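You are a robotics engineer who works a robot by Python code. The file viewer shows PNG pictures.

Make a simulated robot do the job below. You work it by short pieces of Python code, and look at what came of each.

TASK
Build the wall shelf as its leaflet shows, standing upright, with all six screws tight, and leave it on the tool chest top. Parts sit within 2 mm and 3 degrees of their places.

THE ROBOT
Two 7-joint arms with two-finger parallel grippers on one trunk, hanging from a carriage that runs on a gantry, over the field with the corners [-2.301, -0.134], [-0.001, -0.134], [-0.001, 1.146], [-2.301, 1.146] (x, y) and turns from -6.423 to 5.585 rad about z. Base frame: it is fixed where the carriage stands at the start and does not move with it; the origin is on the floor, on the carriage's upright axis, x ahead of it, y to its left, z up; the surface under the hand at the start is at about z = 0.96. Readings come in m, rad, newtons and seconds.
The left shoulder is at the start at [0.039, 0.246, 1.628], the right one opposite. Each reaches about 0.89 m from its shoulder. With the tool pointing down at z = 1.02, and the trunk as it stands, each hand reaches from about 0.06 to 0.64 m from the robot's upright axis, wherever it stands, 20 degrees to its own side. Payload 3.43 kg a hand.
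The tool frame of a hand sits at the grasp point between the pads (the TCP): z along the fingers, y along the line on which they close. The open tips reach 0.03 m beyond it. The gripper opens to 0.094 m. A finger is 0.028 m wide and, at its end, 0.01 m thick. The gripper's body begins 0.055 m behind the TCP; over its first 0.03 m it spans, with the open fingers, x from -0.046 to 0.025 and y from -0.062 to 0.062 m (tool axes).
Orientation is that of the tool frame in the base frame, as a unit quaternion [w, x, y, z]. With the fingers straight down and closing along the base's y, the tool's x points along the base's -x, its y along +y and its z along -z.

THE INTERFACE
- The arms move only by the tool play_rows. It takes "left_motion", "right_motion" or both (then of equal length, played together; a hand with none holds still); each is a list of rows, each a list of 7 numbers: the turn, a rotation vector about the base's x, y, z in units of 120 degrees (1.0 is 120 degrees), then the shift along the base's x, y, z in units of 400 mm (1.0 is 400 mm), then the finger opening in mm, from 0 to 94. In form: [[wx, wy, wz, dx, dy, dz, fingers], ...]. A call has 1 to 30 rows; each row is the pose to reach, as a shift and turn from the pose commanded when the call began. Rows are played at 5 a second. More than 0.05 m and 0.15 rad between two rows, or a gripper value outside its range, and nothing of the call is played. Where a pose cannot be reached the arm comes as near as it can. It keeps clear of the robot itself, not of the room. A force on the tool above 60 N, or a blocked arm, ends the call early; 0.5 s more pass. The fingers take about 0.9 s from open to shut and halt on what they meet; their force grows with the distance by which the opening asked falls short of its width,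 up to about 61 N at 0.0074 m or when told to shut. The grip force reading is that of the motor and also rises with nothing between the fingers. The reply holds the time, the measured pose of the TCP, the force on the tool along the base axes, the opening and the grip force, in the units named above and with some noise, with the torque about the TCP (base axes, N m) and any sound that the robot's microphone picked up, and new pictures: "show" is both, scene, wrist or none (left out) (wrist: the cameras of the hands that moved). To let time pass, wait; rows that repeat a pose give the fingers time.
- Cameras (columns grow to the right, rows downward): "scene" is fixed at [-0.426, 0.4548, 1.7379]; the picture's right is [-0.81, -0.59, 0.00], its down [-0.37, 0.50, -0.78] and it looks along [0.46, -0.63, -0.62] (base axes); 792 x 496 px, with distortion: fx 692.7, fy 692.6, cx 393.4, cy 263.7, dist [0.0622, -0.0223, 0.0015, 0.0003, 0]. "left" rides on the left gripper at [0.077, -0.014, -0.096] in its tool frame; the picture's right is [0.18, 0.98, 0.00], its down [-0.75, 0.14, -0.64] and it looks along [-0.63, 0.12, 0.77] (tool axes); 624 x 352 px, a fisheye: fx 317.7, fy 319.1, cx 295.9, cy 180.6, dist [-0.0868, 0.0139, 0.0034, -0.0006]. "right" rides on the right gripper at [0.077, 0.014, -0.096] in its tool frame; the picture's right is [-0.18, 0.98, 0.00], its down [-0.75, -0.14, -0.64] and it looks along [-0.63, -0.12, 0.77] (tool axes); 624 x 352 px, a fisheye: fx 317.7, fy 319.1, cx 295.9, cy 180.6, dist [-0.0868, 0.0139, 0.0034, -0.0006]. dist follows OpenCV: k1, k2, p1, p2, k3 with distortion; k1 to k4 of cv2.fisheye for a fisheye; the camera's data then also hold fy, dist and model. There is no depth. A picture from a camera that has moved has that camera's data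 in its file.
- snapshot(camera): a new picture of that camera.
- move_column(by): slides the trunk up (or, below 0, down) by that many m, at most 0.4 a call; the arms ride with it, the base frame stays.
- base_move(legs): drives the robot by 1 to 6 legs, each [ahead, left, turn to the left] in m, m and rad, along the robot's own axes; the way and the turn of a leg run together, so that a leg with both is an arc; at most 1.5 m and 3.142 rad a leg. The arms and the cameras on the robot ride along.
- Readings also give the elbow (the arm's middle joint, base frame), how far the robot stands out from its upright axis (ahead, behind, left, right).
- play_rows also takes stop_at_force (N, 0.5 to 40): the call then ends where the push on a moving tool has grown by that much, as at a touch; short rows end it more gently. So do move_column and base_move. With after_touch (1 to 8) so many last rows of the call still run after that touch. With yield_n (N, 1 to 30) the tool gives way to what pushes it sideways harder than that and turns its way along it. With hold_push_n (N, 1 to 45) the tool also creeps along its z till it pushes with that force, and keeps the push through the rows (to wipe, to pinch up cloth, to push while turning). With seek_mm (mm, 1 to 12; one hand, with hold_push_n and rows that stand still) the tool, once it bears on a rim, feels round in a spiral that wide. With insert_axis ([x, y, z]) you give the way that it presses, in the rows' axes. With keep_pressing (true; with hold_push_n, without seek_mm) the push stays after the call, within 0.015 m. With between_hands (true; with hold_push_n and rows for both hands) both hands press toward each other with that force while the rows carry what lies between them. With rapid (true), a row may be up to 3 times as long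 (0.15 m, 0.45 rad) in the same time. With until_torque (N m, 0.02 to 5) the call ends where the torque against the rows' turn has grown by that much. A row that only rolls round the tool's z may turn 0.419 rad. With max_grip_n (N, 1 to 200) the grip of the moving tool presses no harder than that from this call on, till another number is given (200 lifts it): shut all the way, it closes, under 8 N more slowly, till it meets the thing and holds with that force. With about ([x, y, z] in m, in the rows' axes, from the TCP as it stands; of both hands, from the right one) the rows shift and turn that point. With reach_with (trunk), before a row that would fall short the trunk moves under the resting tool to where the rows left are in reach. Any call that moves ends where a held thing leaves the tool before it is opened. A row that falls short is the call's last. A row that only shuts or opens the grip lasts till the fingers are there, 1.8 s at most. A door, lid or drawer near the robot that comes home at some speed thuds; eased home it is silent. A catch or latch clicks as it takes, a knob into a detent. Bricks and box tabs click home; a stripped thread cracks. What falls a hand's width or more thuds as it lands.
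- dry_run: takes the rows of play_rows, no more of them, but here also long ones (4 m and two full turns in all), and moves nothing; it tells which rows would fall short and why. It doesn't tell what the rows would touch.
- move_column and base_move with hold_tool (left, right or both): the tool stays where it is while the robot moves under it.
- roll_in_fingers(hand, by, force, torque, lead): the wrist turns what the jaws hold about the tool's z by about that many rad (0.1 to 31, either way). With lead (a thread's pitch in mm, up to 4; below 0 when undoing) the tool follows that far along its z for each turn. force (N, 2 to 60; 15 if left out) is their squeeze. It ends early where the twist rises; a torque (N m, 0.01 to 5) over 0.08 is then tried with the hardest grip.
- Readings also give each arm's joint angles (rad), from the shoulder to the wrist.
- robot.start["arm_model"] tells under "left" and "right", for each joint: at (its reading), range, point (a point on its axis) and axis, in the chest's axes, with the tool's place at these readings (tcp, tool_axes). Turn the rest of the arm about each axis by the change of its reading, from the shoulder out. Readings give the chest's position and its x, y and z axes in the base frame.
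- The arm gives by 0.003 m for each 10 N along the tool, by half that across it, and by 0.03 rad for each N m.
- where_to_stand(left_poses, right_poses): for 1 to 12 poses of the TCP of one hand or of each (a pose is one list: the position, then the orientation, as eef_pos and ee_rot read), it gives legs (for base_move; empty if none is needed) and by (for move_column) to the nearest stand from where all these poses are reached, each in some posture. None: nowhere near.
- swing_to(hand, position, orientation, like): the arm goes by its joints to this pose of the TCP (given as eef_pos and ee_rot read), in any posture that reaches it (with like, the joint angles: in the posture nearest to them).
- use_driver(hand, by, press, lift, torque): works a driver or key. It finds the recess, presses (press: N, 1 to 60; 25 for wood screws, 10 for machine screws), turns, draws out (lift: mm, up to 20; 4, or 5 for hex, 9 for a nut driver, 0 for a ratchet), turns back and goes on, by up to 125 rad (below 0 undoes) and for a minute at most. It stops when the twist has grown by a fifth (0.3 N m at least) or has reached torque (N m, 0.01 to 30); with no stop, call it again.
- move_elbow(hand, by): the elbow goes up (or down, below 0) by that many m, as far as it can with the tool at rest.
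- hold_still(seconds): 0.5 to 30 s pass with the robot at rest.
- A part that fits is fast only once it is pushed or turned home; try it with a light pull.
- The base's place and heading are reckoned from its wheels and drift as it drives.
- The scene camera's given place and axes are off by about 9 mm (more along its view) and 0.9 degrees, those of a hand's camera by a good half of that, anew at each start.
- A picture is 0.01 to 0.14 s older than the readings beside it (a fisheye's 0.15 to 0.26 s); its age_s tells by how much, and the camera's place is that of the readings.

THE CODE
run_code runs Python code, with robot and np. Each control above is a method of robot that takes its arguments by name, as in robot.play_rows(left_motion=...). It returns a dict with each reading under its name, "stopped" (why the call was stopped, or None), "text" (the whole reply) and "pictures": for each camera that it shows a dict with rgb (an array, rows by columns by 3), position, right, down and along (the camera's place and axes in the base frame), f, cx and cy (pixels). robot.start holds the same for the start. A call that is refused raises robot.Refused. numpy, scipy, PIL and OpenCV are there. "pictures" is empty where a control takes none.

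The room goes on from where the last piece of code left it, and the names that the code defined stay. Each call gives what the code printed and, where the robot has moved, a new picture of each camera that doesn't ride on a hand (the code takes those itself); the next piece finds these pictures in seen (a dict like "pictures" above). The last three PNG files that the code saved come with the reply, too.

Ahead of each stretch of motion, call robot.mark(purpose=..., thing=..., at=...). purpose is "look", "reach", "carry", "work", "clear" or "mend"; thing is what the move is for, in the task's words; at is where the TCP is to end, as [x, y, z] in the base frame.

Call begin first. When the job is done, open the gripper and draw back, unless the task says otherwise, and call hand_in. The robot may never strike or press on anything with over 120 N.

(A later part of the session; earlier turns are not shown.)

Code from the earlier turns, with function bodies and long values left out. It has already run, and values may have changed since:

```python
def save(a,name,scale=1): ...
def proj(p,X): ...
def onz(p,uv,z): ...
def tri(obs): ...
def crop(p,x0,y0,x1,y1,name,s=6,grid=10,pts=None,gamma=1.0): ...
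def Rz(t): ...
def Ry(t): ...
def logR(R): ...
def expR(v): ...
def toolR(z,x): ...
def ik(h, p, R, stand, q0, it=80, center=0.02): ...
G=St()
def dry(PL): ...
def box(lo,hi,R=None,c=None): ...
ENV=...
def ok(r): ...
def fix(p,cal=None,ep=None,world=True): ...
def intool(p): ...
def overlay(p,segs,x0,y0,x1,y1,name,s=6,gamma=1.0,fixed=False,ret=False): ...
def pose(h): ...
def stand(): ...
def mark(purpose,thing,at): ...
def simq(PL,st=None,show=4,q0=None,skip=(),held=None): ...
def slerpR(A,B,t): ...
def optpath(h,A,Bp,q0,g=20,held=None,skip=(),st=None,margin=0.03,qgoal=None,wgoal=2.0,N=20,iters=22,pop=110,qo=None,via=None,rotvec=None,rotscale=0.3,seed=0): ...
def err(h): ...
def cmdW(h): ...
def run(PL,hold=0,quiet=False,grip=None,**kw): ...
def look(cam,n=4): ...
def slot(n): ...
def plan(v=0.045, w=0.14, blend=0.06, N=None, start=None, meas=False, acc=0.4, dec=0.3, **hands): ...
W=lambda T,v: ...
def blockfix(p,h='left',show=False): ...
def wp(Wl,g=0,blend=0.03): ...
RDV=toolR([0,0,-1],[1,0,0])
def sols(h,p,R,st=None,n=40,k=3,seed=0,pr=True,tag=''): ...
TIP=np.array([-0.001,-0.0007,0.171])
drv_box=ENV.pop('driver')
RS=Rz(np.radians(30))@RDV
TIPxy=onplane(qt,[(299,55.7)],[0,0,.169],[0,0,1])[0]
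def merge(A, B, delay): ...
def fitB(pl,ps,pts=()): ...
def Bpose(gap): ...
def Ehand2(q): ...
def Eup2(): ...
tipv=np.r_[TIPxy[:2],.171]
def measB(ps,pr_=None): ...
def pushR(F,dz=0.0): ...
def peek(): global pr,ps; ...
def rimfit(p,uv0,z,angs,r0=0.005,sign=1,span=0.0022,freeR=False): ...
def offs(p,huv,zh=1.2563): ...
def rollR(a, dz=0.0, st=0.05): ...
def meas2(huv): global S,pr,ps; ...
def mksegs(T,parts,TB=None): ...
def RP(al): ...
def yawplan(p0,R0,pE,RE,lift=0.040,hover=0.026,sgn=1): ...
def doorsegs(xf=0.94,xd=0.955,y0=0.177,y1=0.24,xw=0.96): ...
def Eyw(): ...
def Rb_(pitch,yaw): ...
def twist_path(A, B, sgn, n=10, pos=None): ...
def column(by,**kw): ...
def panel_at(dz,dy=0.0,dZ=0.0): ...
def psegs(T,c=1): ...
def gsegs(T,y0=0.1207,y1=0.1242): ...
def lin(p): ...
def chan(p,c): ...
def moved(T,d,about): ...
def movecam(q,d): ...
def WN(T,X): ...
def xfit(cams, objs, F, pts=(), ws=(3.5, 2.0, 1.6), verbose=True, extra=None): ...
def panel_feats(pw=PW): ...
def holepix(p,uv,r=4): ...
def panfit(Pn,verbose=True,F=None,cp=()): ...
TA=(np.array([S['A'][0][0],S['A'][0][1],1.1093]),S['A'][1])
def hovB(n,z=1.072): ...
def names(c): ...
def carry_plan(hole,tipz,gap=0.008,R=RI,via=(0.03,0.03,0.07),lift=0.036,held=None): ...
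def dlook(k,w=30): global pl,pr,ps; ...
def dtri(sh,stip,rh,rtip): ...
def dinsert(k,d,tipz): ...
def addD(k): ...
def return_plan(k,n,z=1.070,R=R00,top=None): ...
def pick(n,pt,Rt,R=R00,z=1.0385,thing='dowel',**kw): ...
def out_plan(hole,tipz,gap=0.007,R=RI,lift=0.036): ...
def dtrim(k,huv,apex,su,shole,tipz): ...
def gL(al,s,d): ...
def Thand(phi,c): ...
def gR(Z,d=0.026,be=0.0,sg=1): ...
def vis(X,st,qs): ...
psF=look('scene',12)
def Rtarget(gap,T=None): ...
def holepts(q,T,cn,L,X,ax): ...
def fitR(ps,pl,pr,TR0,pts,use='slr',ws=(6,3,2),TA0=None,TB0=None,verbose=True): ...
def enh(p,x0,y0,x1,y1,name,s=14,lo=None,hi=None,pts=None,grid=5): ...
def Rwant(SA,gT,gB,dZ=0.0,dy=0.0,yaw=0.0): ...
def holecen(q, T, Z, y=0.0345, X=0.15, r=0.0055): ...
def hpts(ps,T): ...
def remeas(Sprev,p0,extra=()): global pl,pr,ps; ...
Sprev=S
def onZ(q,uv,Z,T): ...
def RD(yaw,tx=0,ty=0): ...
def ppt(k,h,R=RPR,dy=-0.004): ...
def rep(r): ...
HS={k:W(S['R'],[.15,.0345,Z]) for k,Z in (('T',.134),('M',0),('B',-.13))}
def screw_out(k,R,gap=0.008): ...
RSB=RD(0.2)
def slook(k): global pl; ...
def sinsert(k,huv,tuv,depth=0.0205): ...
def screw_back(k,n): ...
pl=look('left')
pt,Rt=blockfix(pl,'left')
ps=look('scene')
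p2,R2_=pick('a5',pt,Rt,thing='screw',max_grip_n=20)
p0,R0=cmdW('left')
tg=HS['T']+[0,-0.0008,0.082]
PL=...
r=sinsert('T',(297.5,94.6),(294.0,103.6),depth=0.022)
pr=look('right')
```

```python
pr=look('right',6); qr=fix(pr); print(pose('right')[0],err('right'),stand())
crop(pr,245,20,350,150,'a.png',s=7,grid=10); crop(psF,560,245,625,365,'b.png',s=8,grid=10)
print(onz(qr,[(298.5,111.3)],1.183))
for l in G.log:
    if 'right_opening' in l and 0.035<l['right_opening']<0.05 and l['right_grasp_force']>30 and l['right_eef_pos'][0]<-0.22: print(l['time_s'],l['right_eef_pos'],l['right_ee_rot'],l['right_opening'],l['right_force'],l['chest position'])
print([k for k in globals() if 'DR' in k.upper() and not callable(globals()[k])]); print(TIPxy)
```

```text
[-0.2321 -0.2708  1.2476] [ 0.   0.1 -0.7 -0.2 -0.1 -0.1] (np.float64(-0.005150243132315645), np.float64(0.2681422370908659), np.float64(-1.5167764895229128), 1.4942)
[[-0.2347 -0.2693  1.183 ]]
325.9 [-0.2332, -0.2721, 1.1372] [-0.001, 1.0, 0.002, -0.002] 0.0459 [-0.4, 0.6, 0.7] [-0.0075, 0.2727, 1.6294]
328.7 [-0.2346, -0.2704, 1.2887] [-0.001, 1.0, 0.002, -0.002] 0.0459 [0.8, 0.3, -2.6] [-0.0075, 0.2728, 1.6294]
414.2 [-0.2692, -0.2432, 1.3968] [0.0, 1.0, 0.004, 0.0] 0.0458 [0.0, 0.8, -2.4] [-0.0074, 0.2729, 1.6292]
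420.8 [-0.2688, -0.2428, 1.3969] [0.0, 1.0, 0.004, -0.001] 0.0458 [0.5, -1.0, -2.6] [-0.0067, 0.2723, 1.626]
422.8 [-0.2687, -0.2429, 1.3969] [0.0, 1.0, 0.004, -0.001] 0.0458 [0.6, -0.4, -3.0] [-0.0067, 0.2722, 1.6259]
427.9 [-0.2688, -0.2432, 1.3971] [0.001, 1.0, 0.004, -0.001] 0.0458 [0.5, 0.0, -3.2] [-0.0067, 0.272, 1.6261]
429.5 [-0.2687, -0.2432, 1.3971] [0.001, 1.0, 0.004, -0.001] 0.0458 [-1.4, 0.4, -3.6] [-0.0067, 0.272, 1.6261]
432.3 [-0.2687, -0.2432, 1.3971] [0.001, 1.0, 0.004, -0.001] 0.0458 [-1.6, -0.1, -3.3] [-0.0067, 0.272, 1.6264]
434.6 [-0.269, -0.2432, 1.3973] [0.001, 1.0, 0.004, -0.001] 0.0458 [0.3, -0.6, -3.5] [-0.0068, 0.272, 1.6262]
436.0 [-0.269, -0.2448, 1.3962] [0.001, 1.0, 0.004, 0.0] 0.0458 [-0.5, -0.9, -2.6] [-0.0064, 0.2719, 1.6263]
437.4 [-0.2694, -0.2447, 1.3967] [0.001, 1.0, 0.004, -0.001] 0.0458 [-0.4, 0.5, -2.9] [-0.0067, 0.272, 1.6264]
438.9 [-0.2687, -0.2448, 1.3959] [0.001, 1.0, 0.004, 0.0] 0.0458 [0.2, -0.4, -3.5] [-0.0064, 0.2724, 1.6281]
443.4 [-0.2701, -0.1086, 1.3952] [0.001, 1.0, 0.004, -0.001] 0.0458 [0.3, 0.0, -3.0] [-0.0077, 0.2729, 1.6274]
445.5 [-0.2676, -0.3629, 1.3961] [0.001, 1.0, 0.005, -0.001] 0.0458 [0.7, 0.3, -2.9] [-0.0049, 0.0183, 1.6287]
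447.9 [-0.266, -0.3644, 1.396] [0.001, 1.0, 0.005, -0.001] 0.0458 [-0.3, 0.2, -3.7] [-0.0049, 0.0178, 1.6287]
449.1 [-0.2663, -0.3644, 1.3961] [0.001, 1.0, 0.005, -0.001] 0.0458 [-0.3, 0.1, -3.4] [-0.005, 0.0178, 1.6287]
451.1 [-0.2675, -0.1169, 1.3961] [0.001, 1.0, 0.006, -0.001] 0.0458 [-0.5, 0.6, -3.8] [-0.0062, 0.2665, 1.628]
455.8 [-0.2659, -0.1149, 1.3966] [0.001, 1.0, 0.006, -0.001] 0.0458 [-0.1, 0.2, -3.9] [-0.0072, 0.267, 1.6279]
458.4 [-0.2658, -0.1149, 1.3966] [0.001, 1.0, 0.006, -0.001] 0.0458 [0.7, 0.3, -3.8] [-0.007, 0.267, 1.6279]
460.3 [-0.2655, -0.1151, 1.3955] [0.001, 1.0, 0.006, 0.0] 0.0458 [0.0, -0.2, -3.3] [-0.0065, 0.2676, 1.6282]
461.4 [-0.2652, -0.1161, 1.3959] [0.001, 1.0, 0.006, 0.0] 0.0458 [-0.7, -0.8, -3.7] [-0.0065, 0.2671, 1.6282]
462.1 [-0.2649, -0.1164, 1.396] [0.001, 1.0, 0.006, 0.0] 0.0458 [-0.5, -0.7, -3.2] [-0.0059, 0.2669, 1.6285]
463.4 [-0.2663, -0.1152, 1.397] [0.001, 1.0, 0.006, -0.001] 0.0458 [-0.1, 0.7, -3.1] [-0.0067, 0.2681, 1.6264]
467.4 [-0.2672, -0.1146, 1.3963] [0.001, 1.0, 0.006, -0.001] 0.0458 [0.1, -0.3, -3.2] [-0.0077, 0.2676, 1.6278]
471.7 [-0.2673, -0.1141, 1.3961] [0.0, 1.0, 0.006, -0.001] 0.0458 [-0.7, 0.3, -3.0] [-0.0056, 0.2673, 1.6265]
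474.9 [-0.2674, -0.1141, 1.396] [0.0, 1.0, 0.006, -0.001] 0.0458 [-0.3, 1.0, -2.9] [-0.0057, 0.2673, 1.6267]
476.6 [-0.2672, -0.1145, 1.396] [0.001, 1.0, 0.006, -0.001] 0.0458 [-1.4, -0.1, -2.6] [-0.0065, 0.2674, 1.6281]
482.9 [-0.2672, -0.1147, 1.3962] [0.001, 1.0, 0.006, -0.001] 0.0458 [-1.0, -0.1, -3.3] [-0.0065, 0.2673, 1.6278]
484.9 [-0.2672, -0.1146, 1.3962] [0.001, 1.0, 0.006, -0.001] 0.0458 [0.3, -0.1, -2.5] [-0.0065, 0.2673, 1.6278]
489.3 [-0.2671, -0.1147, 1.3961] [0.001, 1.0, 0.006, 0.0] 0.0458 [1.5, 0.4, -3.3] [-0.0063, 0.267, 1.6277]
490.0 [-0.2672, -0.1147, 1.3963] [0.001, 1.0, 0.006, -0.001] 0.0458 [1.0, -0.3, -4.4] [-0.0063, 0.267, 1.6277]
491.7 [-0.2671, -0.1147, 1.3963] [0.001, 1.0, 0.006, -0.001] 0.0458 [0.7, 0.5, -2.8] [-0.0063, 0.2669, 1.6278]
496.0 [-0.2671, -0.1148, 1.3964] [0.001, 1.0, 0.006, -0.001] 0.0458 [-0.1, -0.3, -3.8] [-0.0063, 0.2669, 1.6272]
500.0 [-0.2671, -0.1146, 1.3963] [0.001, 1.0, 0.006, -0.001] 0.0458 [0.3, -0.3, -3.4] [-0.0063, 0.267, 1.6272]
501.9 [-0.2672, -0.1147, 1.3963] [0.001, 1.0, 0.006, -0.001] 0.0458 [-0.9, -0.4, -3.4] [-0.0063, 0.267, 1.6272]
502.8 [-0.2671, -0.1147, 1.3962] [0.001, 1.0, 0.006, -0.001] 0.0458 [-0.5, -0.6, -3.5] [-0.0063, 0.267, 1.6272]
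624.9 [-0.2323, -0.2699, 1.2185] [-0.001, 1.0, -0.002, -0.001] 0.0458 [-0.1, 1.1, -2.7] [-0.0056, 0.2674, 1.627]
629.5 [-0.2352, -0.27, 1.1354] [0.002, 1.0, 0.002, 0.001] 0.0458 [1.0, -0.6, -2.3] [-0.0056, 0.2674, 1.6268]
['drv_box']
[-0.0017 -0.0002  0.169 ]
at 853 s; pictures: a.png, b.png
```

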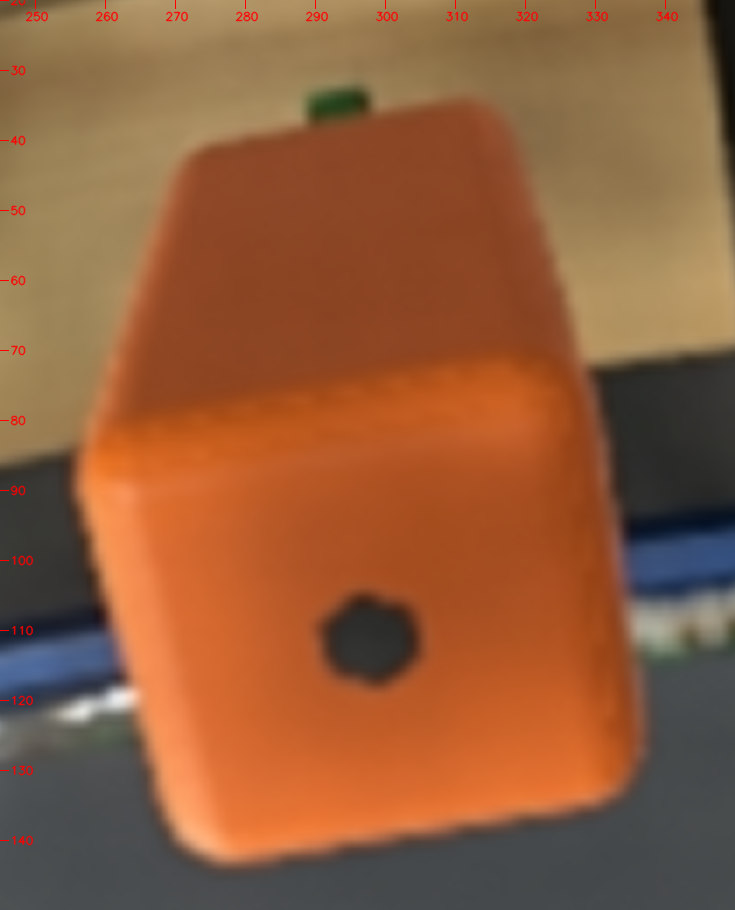

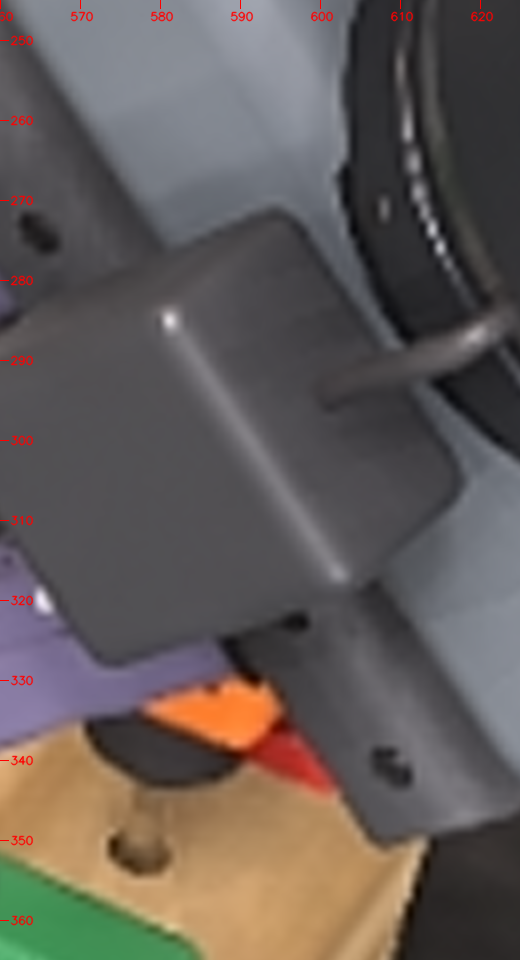

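```python
qs=Sprev['s']; crop(qs,560,245,625,365,'b.png',s=8,grid=10)
tp=tri([(qs,(596.3,264.6)),(qr,(297.8,111.4))]); print(tp)
for z in (1.028,1.03): print(onz(qs,[(577.6,351.2)],z))
print(drv_box)
```

```text
(array([-0.2333, -0.2693,  1.1862]), [array([-0.2,  0. ]), array([0.3, 0.3])])
[[-0.2359 -0.2714  1.028 ]]
[[-0.2365 -0.2694  1.03  ]]
(array([-0.235, -0.27 ,  1.043]), array([[1., 0., 0.],
       [0., 1., 0.],
       [0., 0., 1.]]), array([0.022, 0.022, 0.143]))
at 853 s; pictures: b.png
```

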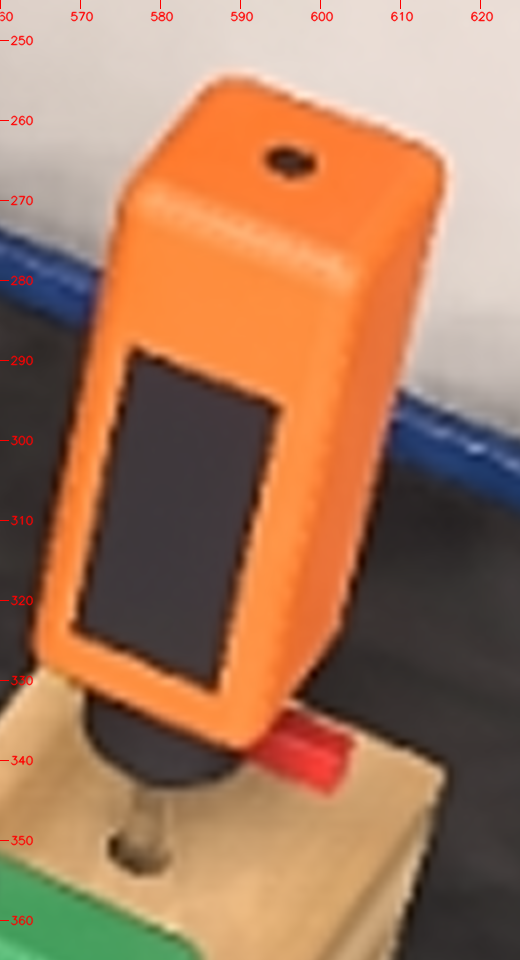

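```python
p0,R0=cmdW('left'); ENV['s_T']=box(HS['T']-[.006,.006,0],HS['T']+[.006,.006,.035]); G.held['left']=None
PLl={'left':((p0,R0,0.),[(p0,R0,20.),(p0+[0,0,0.008],R0,22.),(p0+[0,0,0.018],R0,26.),(p0+[0,0,0.022],R0,30.)])}
tg=np.array([-0.2342,-0.2696,1.1375]); Rg=Ry(0.008)@RDV
PLr=plan(v=0.03,right=[(tg+[0.0005,0,0.075],Rg,62,0.01),(tg,Rg,62,None,0.022)])
mark('reach','driver',tg); r=ok(run(merge(PLl,PLr,0),quiet=True,max_grip_n=200,hold=1)); print(r['right_force'],pose('right')[0],err('right'))
pr=look('right'); save(pr['rgb'],'b.png',1.5)
```

```text
[0.5, -0.4, 0.0] [-0.2352 -0.2699  1.1368] [-1.  -0.3 -0.7 -0.4 -1.1  1.3]
at 855 s; pictures: scene, b.png
```

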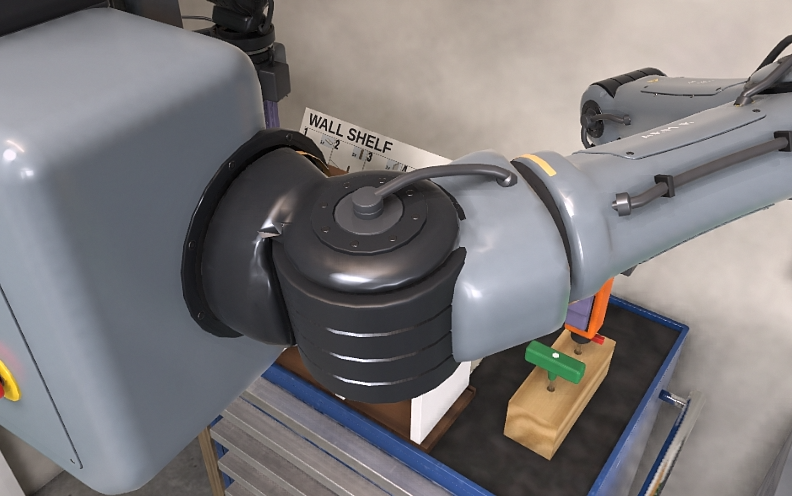

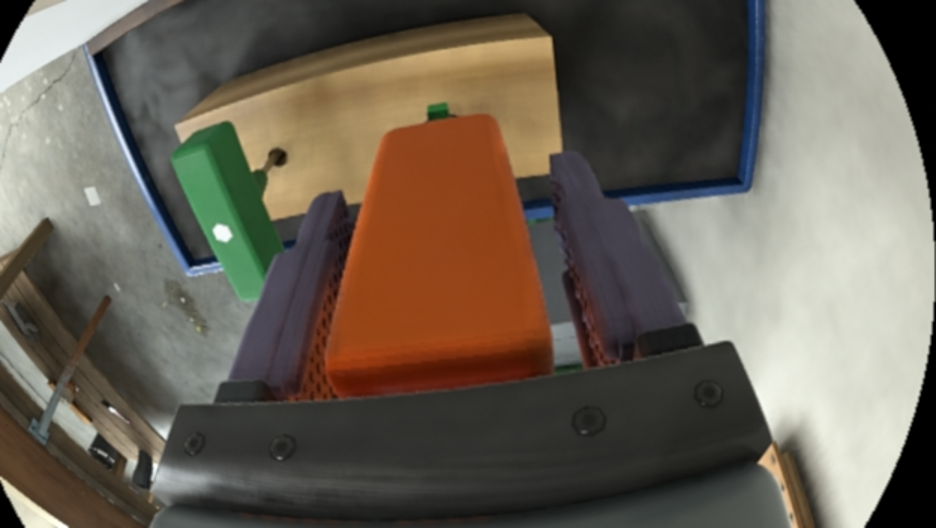

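```python
c0,Rc=cmdW('right'); r=ok(run({'right':((c0,Rc,62.),[(c0+[0.0006,0,0],Rc,0.)])},quiet=True)); print(r['right_opening'],r['right_force'],r['right_ft_torque'])
G.drvgrip=pose('right'); print(G.drvgrip[0],logR(G.drvgrip[1]@RDV.T)); prD0=look('right',6)
assert 0.043<r['right_opening']<0.048
up=min(r['trunk travel left (down, up)'][1]-0.002,0.135) if 'trunk travel left (down, up)' in r else 0.13
mark('carry','driver',G.drvgrip[0]+[0,0,up]); r=column(up); ENV.pop('driver',None)
G.held['right']=np.array([[0,0,0.171],[0,0,0.14],[0.015,0.015,0.09],[-0.015,-0.015,0.09],[0.015,-0.015,0.09],[-0.015,0.015,0.09],[0.035,0,0.075],[-0.035,0,0.075]])
prD1=look('right',8); crop(prD1,265,35,335,100,'a.png',s=12,grid=5,pts=proj(intool(prD1),[TIP,tipv,[0,0,0.171]])); ps=look('scene'); crop(ps,540,150,680,380,'b.png',s=4)
```

```text
0.0461 [0.5, 0.6, 0.1] [0.13, -0.02, 0.0]
[-0.2337 -0.2701  1.1375] [0.0035 0.0081 0.0004]
t 858.5 stopped: None
  > stops so far: 1
  left p [0.1518, -0.0732, 1.4637] F [-0.7, -0.1, -0.5] T [-0.01, 0.0, -0.01] open 0.03 gf 0.1 q [2.293, 0.583, -2.0, 2.32, -1.162, 0.429, 1.843] el [0.418, 0.0186, 1.8157]
  right p [-0.2326, -0.2719, 1.2675] F [0.2, -0.5, -3.2] T [0.0, 0.0, -0.02] open 0.0461 gf 61.5 q [1.717, 0.637, -2.107, 1.569, -1.129, 0.112, -2.164] el [-0.4122, -0.0843, 1.6531]
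column 0.131 measured 0.133
at 859 s; pictures: scene, a.png, b.png
```

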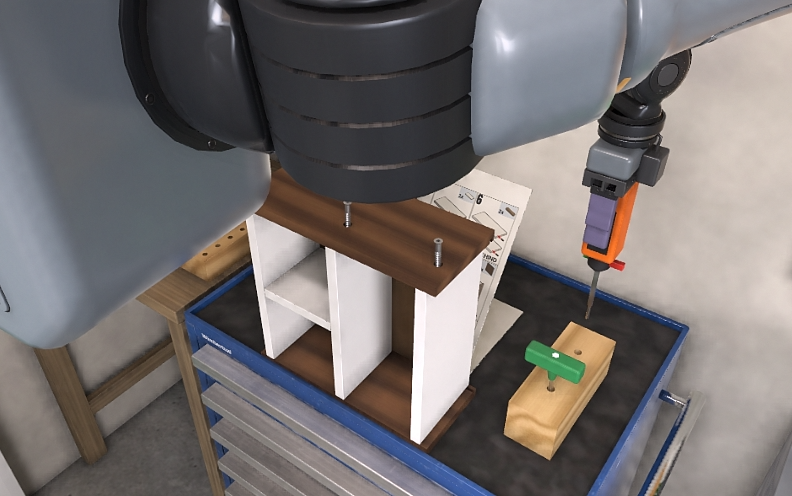

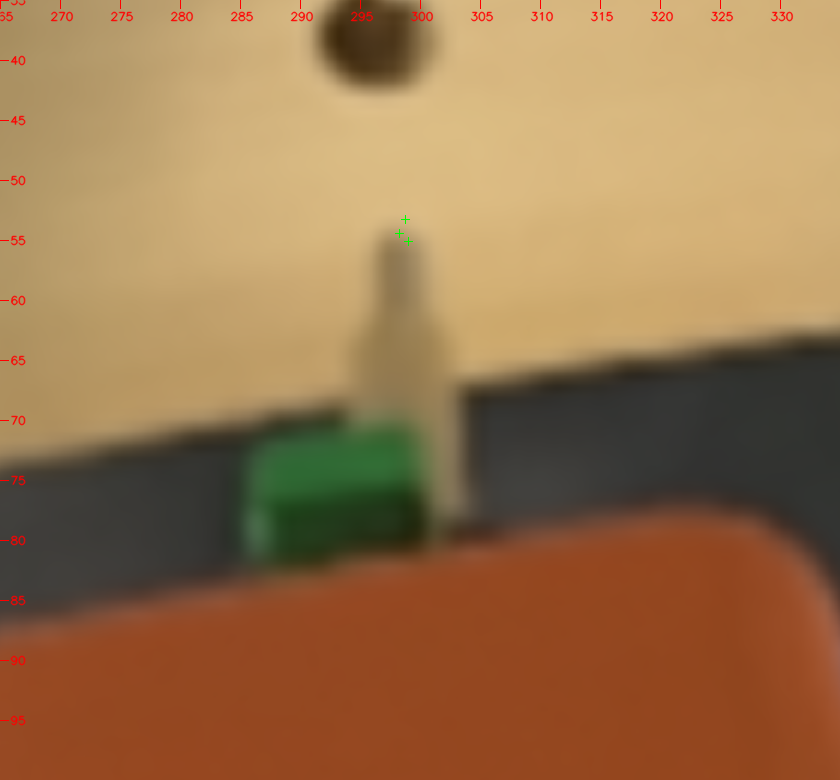

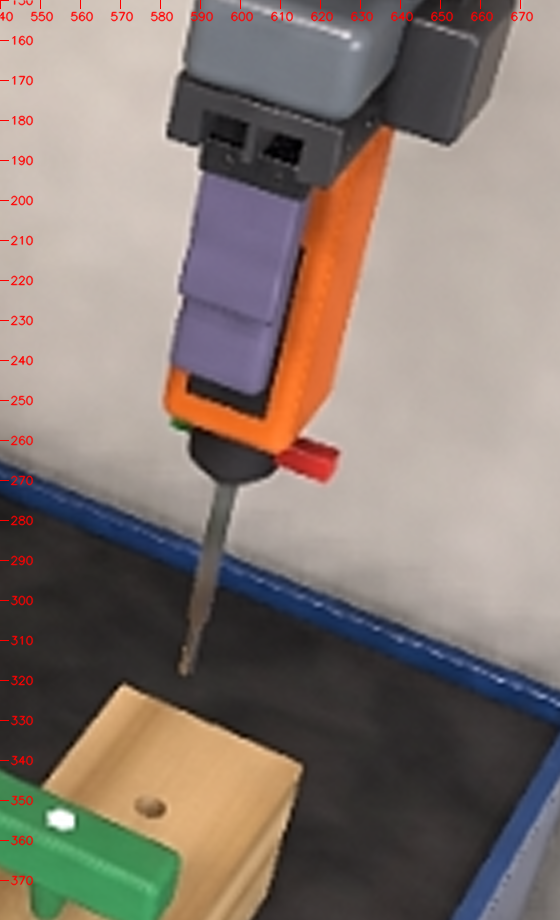

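```python
RH=toolR([0,-1,0],[0,0,-1]); RH=Rz(0.005)@RH
PH=(W(TA,[0.029,0.044,0])+[0.0005,-0.001,0],RH); PHp=(PH[0]-0.095*RH[:,2],RH); print(PH[0],PHp[0])
sols('left',*PHp,n=16,k=2,tag='pre'); sols('left',*PH,n=16,k=2,tag='hold')
for k in 'BMT': sols('right',HS[k]+[0,0,0.0336+0.009+0.171],RS,n=10,k=1,tag=k)
qg=ik('left',*PHp,stand(),[-0.14,0.1,-1.05,1.5,1.1,0.3,0.26],40)[0]; print(qg.round(2),logR(RH@cmdW('left')[1].T))
WlL=optpath('left',cmdW('left'),PHp,G.r['left_joint angles'],g=40,qgoal=qg,wgoal=0.3,margin=0.03,via=[0.12,0.08,0.0],iters=30,N=24)
PLl=plan(left=wp(WlL,40)); print(len(PLl['left'][1])); simq(PLl,show=2)
```

```text
[ 0.0151 -0.0821  1.1383] [0.0146 0.0129 1.1383]
pre  mg0.43 [-0.53  0.03 -0.91  1.48  0.92  0.59  0.09] el[0.22 0.39 1.32] | mg0.20 [-0.77 -0.2  -0.46  1.56  0.21  0.74 -0.31] el[0.15 0.44 1.37] 
hold  mg0.44 [-0.28  0.03 -0.97  1.39  0.98  0.38  0.18] el[0.22 0.32 1.3 ] | mg0.21 [-0.53 -0.19 -0.5   1.49  0.36  0.58 -0.21] el[0.16 0.38 1.33] 
B  mg0.00 [ 2.01  0.62 -1.62  2.33 -1.47  0.4  -1.89] el[-0.4  -0.06  1.75] 
M  mg0.00 [ 1.95  0.21 -1.57  2.05 -1.47  0.37 -1.76] el[-0.27 -0.1   1.75] 
T  mg0.00 [ 1.96 -0.18 -1.59  1.6  -1.47  0.38 -1.81] el[-0.14 -0.08  1.75] 
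[-0.51  0.04 -0.94  1.47  0.96  0.57  0.12] [-1.3005  1.0568  1.0612]
opt cost 8.58 min clear 0.030 q end [-0.33  0.12 -1.22  1.39  1.28  0.39  0.29]
25
left
  1 [ 0.167 -0.083  1.43 ] e0.000 mg0.23 [ 2.21  0.71 -2.08  2.29 -1.08  0.37  1.68] el[0.46 0.02 1.78] s_T 0.108 oth0.32 cg0.177 
  3 [ 0.199 -0.102  1.356] e0.000 mg0.36 [ 2.01  0.9  -2.21  2.13 -0.9   0.38  1.34] el[0.5  0.04 1.71] s_T 0.047 oth0.34 cg0.182 
  5 [ 0.228 -0.112  1.28 ] e0.000 mg0.28 [ 1.78  0.97 -2.28  1.89 -0.69  0.56  1.05] el[0.52 0.04 1.65] w_R 0.030 oth0.37 cg0.185 
  7 [ 0.248 -0.104  1.202] e0.000 mg0.28 [ 1.48  0.96 -2.29  1.62 -0.42  0.81  0.88] el[0.52 0.04 1.59] w_T 0.056 oth0.38 cg0.186 
  9 [ 0.253 -0.074  1.131] e0.000 mg0.40 [ 1.1   0.94 -2.17  1.39 -0.08  1.01  0.83] el[0.51 0.07 1.51] w_T 0.060 oth0.38 cg0.184 
  11 [ 0.24  -0.029  1.08 ] e0.000 mg0.66 [ 0.66  0.91 -1.91  1.25  0.26  1.08  0.84] el[0.5  0.12 1.44] rimF 0.038 oth0.38 cg0.182 
  13 [0.215 0.012 1.054] e0.000 mg0.93 [ 0.29  0.85 -1.63  1.19  0.53  1.05  0.84] el[0.48 0.19 1.39] w_T 0.037 oth0.38 cg0.183 
  15 [0.183 0.039 1.049] e0.000 mg0.72 [ 0.02  0.75 -1.45  1.2   0.75  0.95  0.82] el[0.45 0.24 1.36] w_T 0.035 oth0.38 cg0.185 
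  17 [0.144 0.05  1.058] e0.000 mg0.55 [-0.15  0.64 -1.35  1.26  0.92  0.79  0.75] el[0.42 0.29 1.34] w_T 0.042 oth0.38 cg0.189 
  19 [0.1   0.046 1.081] e0.000 mg0.42 [-0.24  0.5  -1.3   1.36  1.05  0.6   0.62] el[0.38 0.32 1.32] w_D 0.041 oth0.38 cg0.192 
  21 [0.051 0.029 1.112] e0.000 mg0.29 [-0.3   0.31 -1.27  1.42  1.18  0.44  0.43] el[0.31 0.33 1.31] w_D 0.029 oth0.38 cg0.193 
  23 [0.019 0.015 1.135] e0.000 mg0.20 [-0.32  0.14 -1.24  1.4   1.27  0.39  0.31] el[0.26 0.34 1.3 ] w_D 0.019 oth0.34 cg0.193 
  24 [0.015 0.013 1.138] e0.000 mg0.18 [-0.32  0.12 -1.23  1.39  1.28  0.38  0.29] el[0.25 0.34 1.3 ] w_D 0.019 oth0.34 cg0.193
at 859 s; pictures: none, as the robot has not moved
```

```python
best=None
for seed,via in ((1,[0.06,0.08,0.0]),(2,[0.10,0.06,0.03])):
    Wl=optpath('left',cmdW('left'),PHp,G.r['left_joint angles'],g=40,qgoal=qg,wgoal=0.1,margin=0.025,via=via,iters=26,N=22,seed=seed,rotscale=0.2)
    P_=plan(left=wp(Wl,40)); print(len(P_['left'][1]),np.array([p for p,R in Wl])[2::4].round(3).tolist())
    if best is None or len(P_['left'][1])<len(best['left'][1]): best=P_
PLl=best; pD,RD_=cmdW('right'); tipv=np.array([-0.0013,-0.0007,0.171])
def over(k,gap=0.011,R=RS): return HS[k]+[0,0,0.0336+gap]-R@tipv
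tgB=over('B'); zt_=tgB[2]+0.012
PLr=plan(right=[(np.array([pD[0],pD[1]+0.02,1.38]),RD_,0,0.06),(np.array([-0.19,-0.16,zt_]),slerpR(RD_,RS,0.6),0,0.06),(tgB+[-0.01,-0.01,0.012],RS,0,0.012),(tgB,RS,0)])
PL=merge(PLl,PLr,max(0,len(PLl['left'][1])-len(PLr['right'][1]))); simq(PL,show=2); dry(PL)
```

```text
opt cost 8.52 min clear 0.026 q end [-0.32  0.12 -1.23  1.39  1.28  0.39  0.29]
25 [[0.202, -0.112, 1.345], [0.249, -0.107, 1.206], [0.246, -0.034, 1.099], [0.183, 0.035, 1.047], [0.076, 0.034, 1.09]]
opt cost 8.49 min clear 0.026 q end [-0.32  0.12 -1.23  1.39  1.29  0.38  0.29]
25 [[0.194, -0.101, 1.357], [0.242, -0.105, 1.209], [0.246, -0.044, 1.09], [0.182, 0.036, 1.05], [0.074, 0.04, 1.096]]
left
  1 [ 0.167 -0.087  1.428] e0.000 mg0.23 [ 2.2   0.71 -2.08  2.28 -1.08  0.35  1.68] el[0.46 0.02 1.78] s_T 0.105 oth0.32 cg0.178 
  3 [ 0.2   -0.11   1.351] e0.000 mg0.35 [ 2.    0.9  -2.21  2.12 -0.88  0.36  1.31] el[0.5  0.04 1.7 ] s_T 0.044 oth0.33 cg0.183 
  5 [ 0.229 -0.119  1.276] e0.000 mg0.28 [ 1.77  0.97 -2.28  1.88 -0.66  0.54  1.01] el[0.52 0.05 1.65] w_R 0.030 oth0.37 cg0.186 
  7 [ 0.249 -0.105  1.203] e0.000 mg0.27 [ 1.49  0.98 -2.3   1.64 -0.39  0.79  0.82] el[0.52 0.05 1.59] w_T 0.057 oth0.38 cg0.187 
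  9 [ 0.254 -0.066  1.136] e0.000 mg0.37 [ 1.11  0.97 -2.19  1.43 -0.05  0.99  0.75] el[0.52 0.07 1.52] w_T 0.061 oth0.38 cg0.186 
  11 [ 0.238 -0.018  1.083] e0.000 mg0.64 [ 0.66  0.93 -1.93  1.28  0.3   1.08  0.78] el[0.5  0.13 1.44] rimL 0.040 oth0.38 cg0.184 
  13 [0.208 0.019 1.055] e0.000 mg0.90 [ 0.27  0.83 -1.64  1.19  0.56  1.06  0.82] el[0.48 0.19 1.38] w_T 0.033 oth0.38 cg0.183 
  15 [0.171 0.038 1.047] e0.000 mg0.71 [ 0.02  0.72 -1.44  1.19  0.75  0.95  0.81] el[0.44 0.24 1.35] w_T 0.031 oth0.38 cg0.185 
  17 [0.13  0.043 1.058] e0.000 mg0.57 [-0.13  0.61 -1.35  1.26  0.9   0.77  0.75] el[0.41 0.28 1.33] w_T 0.036 oth0.38 cg0.189 
  19 [0.088 0.037 1.082] e0.000 mg0.44 [-0.23  0.49 -1.31  1.36  1.03  0.57  0.61] el[0.37 0.31 1.32] w_D 0.032 oth0.38 cg0.192 
  21 [0.045 0.024 1.113] e0.000 mg0.29 [-0.29  0.3  -1.27  1.42  1.17  0.42  0.43] el[0.31 0.33 1.31] w_D 0.024 oth0.37 cg0.193 
  23 [0.018 0.014 1.135] e0.000 mg0.19 [-0.32  0.14 -1.24  1.4   1.27  0.38  0.31] el[0.26 0.34 1.3 ] w_D 0.019 oth0.31 cg0.193 
  24 [0.015 0.013 1.138] e0.000 mg0.18 [-0.32  0.12 -1.24  1.39  1.29  0.38  0.29] el[0.25 0.34 1.3 ] w_D 0.019 oth0.30 cg0.193 
right
  1 [-0.234 -0.27   1.27 ] e0.000 mg0.33 [ 1.72  0.64 -2.1   1.57 -1.14  0.12 -2.16] el[-0.41 -0.08  1.65] w_R 0.103 oth0.34 cg0.182 | held dblock 0.069
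  3 [-0.234 -0.27   1.27 ] e0.000 mg0.33 [ 1.72  0.64 -2.1   1.57 -1.14  0.12 -2.16] el[-0.41 -0.08  1.65] w_R 0.103 oth0.36 cg0.182 | held dblock 0.069
  5 [-0.234 -0.27   1.27 ] e0.000 mg0.33 [ 1.72  0.64 -2.1   1.57 -1.14  0.12 -2.16] el[-0.41 -0.08  1.65] w_R 0.103 oth0.38 cg0.182 | held dblock 0.069
  7 [-0.234 -0.27   1.27 ] e0.000 mg0.33 [ 1.72  0.64 -2.1   1.57 -1.14  0.12 -2.16] el[-0.41 -0.08  1.65] w_R 0.103 oth0.38 cg0.182 | held dblock 0.069
  9 [-0.234 -0.27   1.27 ] e0.000 mg0.33 [ 1.72  0.64 -2.1   1.57 -1.14  0.12 -2.16] el[-0.41 -0.08  1.65] w_R 0.103 oth0.38 cg0.182 | held dblock 0.069
  11 [-0.234 -0.27   1.27 ] e0.000 mg0.33 [ 1.72  0.64 -2.1   1.57 -1.14  0.12 -2.16] el[-0.41 -0.08  1.65] w_R 0.103 oth0.38 cg0.182 | held dblock 0.069
  13 [-0.234 -0.27   1.27 ] e0.000 mg0.33 [ 1.72  0.64 -2.1   1.57 -1.14  0.12 -2.16] el[-0.41 -0.08  1.65] w_R 0.103 oth0.38 cg0.182 | held dblock 0.069
  15 [-0.234 -0.262  1.313] e0.000 mg0.26 [ 1.8   0.68 -2.08  1.65 -1.21  0.15 -2.13] el[-0.42 -0.07  1.68] w_R 0.115 oth0.38 cg0.181 | held key 0.079
  17 [-0.225 -0.234  1.394] e0.000 mg0.13 [ 1.96  0.73 -2.01  1.82 -1.34  0.24 -2.1 ] el[-0.44 -0.05  1.72] w_R 0.137 oth0.38 cg0.179 | held w_R 0.099
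  19 [-0.199 -0.181  1.459] e0.000 mg0.04 [ 2.1   0.75 -1.93  2.02 -1.43  0.34 -2.1 ] el[-0.45 -0.03  1.75] s_B 0.174 oth0.38 cg0.177 | held w_R 0.070
  21 [-0.152 -0.116  1.486] e0.000 mg0.05 [ 2.15  0.7  -1.81  2.22 -1.42  0.44 -2.01] el[-0.43 -0.03  1.77] s_B 0.165 oth0.38 cg0.176 | held s_B 0.054
  23 [-0.118 -0.077  1.479] e0.000 mg0.10 [ 2.14  0.62 -1.75  2.33 -1.36  0.44 -1.9 ] el[-0.41 -0.05  1.78] s_B 0.156 oth0.33 cg0.178 | held s_B 0.015
  24 [-0.113 -0.072  1.474] e0.000 mg0.11 [ 2.13  0.6  -1.75  2.34 -1.35  0.43 -1.87] el[-0.4  -0.05  1.78] s_B 0.151 oth0.32 cg0.178 | held s_B 0.010
25 rows; dry: every row is in reach
at 859 s; pictures: scene
```

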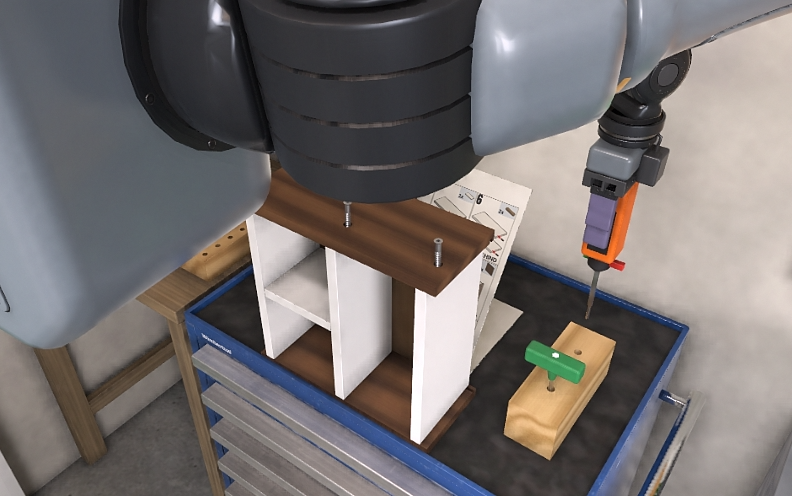

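```python
N=len(PLl['left'][1]); PLr=plan(N=N-4,right=[(np.array([pD[0],pD[1]+0.02,1.38]),RD_,0,0.06),(np.array([-0.19,-0.16,zt_]),slerpR(RD_,RS,0.6),0,0.06),(tgB+[-0.01,-0.01,0.012],RS,0,0.012),(tgB,RS,0)])
PL=merge(PLl,PLr,4); mark('reach','middle shelf',PH[0]); r=ok(run(PL,hold=2))
pl=look('left',6); pr=look('right',6); ps=look('scene',6)
overlay(pl,mksegs(TA,['M','D','T','B','L','R']),0,0,624,352,'a.png',s=2); crop(pr,270,25,330,85,'b.png',s=14,grid=5); crop(ps,410,200,470,280,'c.png',s=10,grid=10)
```

```text
t 864.1 stopped: None
  > left_mean force: [-0.49, 0.08, -0.1]
  > right_mean force: [-0.1, -0.18, -3.1]
  > left joints allow a turn about the tool's z of: [3.316, -3.142]
  > right joints allow a turn about the tool's z of: [4.887, -1.047]
  > stops so far: 1
  left p [0.0154, 0.0122, 1.1377] F [0.2, 0.4, -0.2] T [-0.03, -0.01, 0.06] open 0.0401 gf 0.1 q [-0.372, 0.103, -1.157, 1.408, 1.211, 0.433, 0.257] el [0.2427, 0.3516, 1.3049]
  right p [-0.114, -0.0746, 1.4723] F [0.2, -0.1, -3.0] T [0.0, 0.01, -0.01] open 0.0461 gf 60.9 q [2.269, 0.572, -1.915, 2.342, -1.201, 0.45, -1.862] el [-0.3937, -0.0334, 1.814]
  pose left [0.0153 0.0138 1.1371] err [ 0.7  1.  -1.2  4.3  1.7  2.6]
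  pose right [-0.114  -0.0734  1.4718] err [-0.5 -1.  -2.5 -0.6  1.5  1.6]
at 864 s; pictures: scene, a.png, b.png, c.png
```

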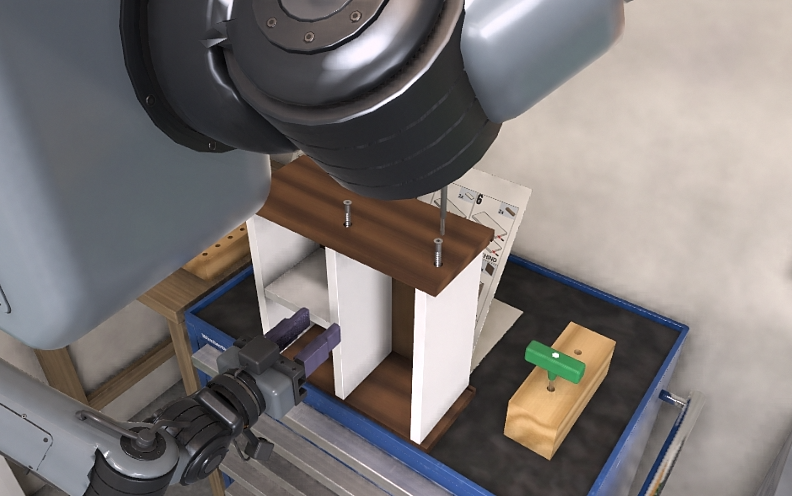

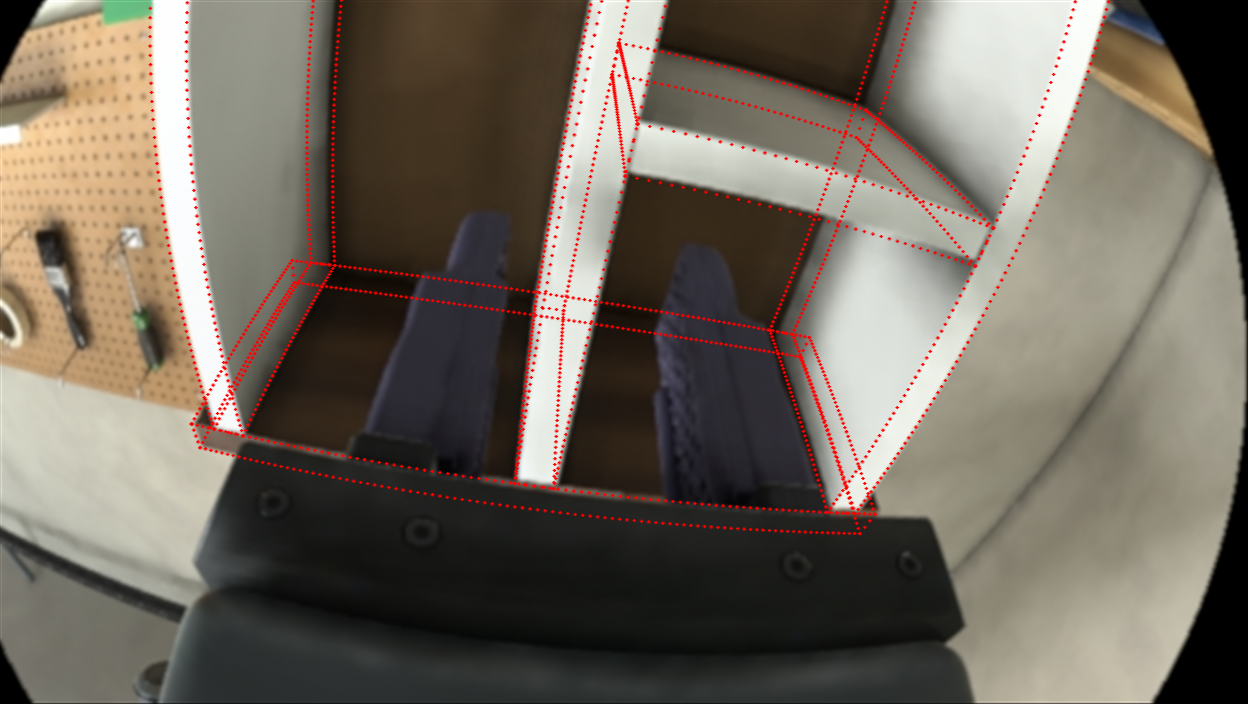

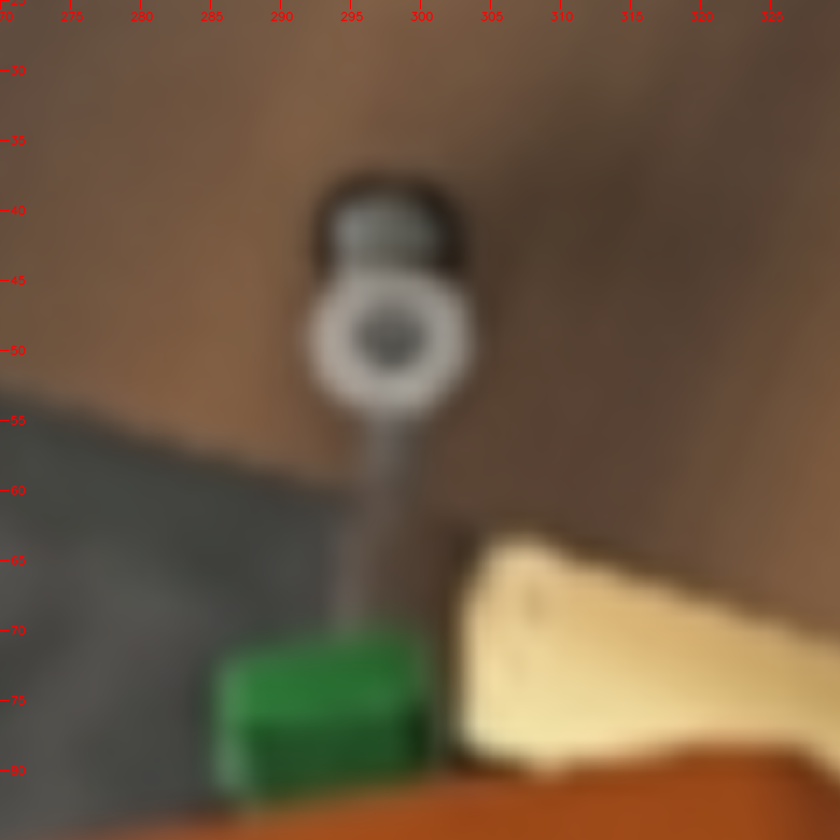

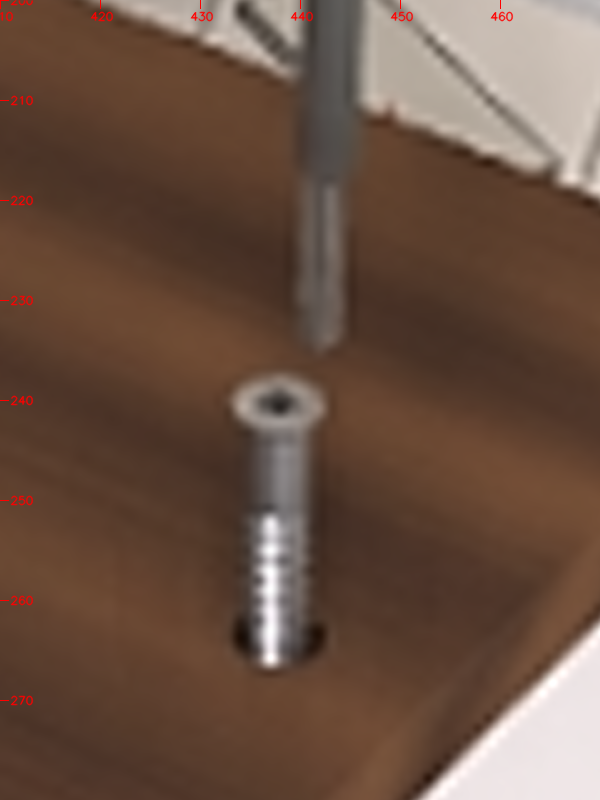

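```python
def daim(sh,st_,rh,rt):
    qs,qr=fix(ps),fix(pr); H=tri([(qs,sh),(qr,rh)]); D=tri([(qs,st_),(qr,rt)]); d=H[0]-D[0]; print('head',H,'tip',D,'\nhead-tip',d*1000); return d
d=daim((437.8,240.3),(442.0,234.3),(297.8,49.3),(298.1,55.2))
e=err('left'); tgl=PH[0]-e[:3]/1000; Rl=expR(-e[3:]/1000*0.6)@RH
PLl=plan(v=0.03,left=[(tgl,Rl,34)]); N=len(PLl['left'][1]); c0,Rc=cmdW('right')
PLr=plan(v=0.004,N=N,right=[(c0+[d[0],d[1],d[2]+0.0055],Rc,0)])
r=ok(run({**PLl,**PLr},grip={'left':0},quiet=True)); print(r['left_opening'],r['left_grasp_force'],r['left_force'],r['left_ft_torque'],pose('left')[0])
pl=look('left',6); pr=look('right',6); ps=look('scene',6)
overlay(pl,mksegs(TA,['M','D']),0,0,624,352,'a.png',s=2); crop(pr,270,25,330,85,'b.png',s=14,grid=5); crop(ps,420,215,460,275,'c.png',s=14,grid=5)
```

```text
head (array([-0.1137, -0.0725,  1.2905]), [array([ 0., -0.]), array([-0., -0.])]) tip (array([-0.1171, -0.0741,  1.299 ]), [array([-0.4,  0.1]), array([0.2, 0.5])]) 
head-tip [ 3.3387  1.6012 -8.4581]
0.0191 60.9 [0.5, -0.5, -0.1] [0.23, -0.02, -0.06] [ 0.0142 -0.0818  1.1368]
at 866 s; pictures: scene, a.png, b.png, c.png
```

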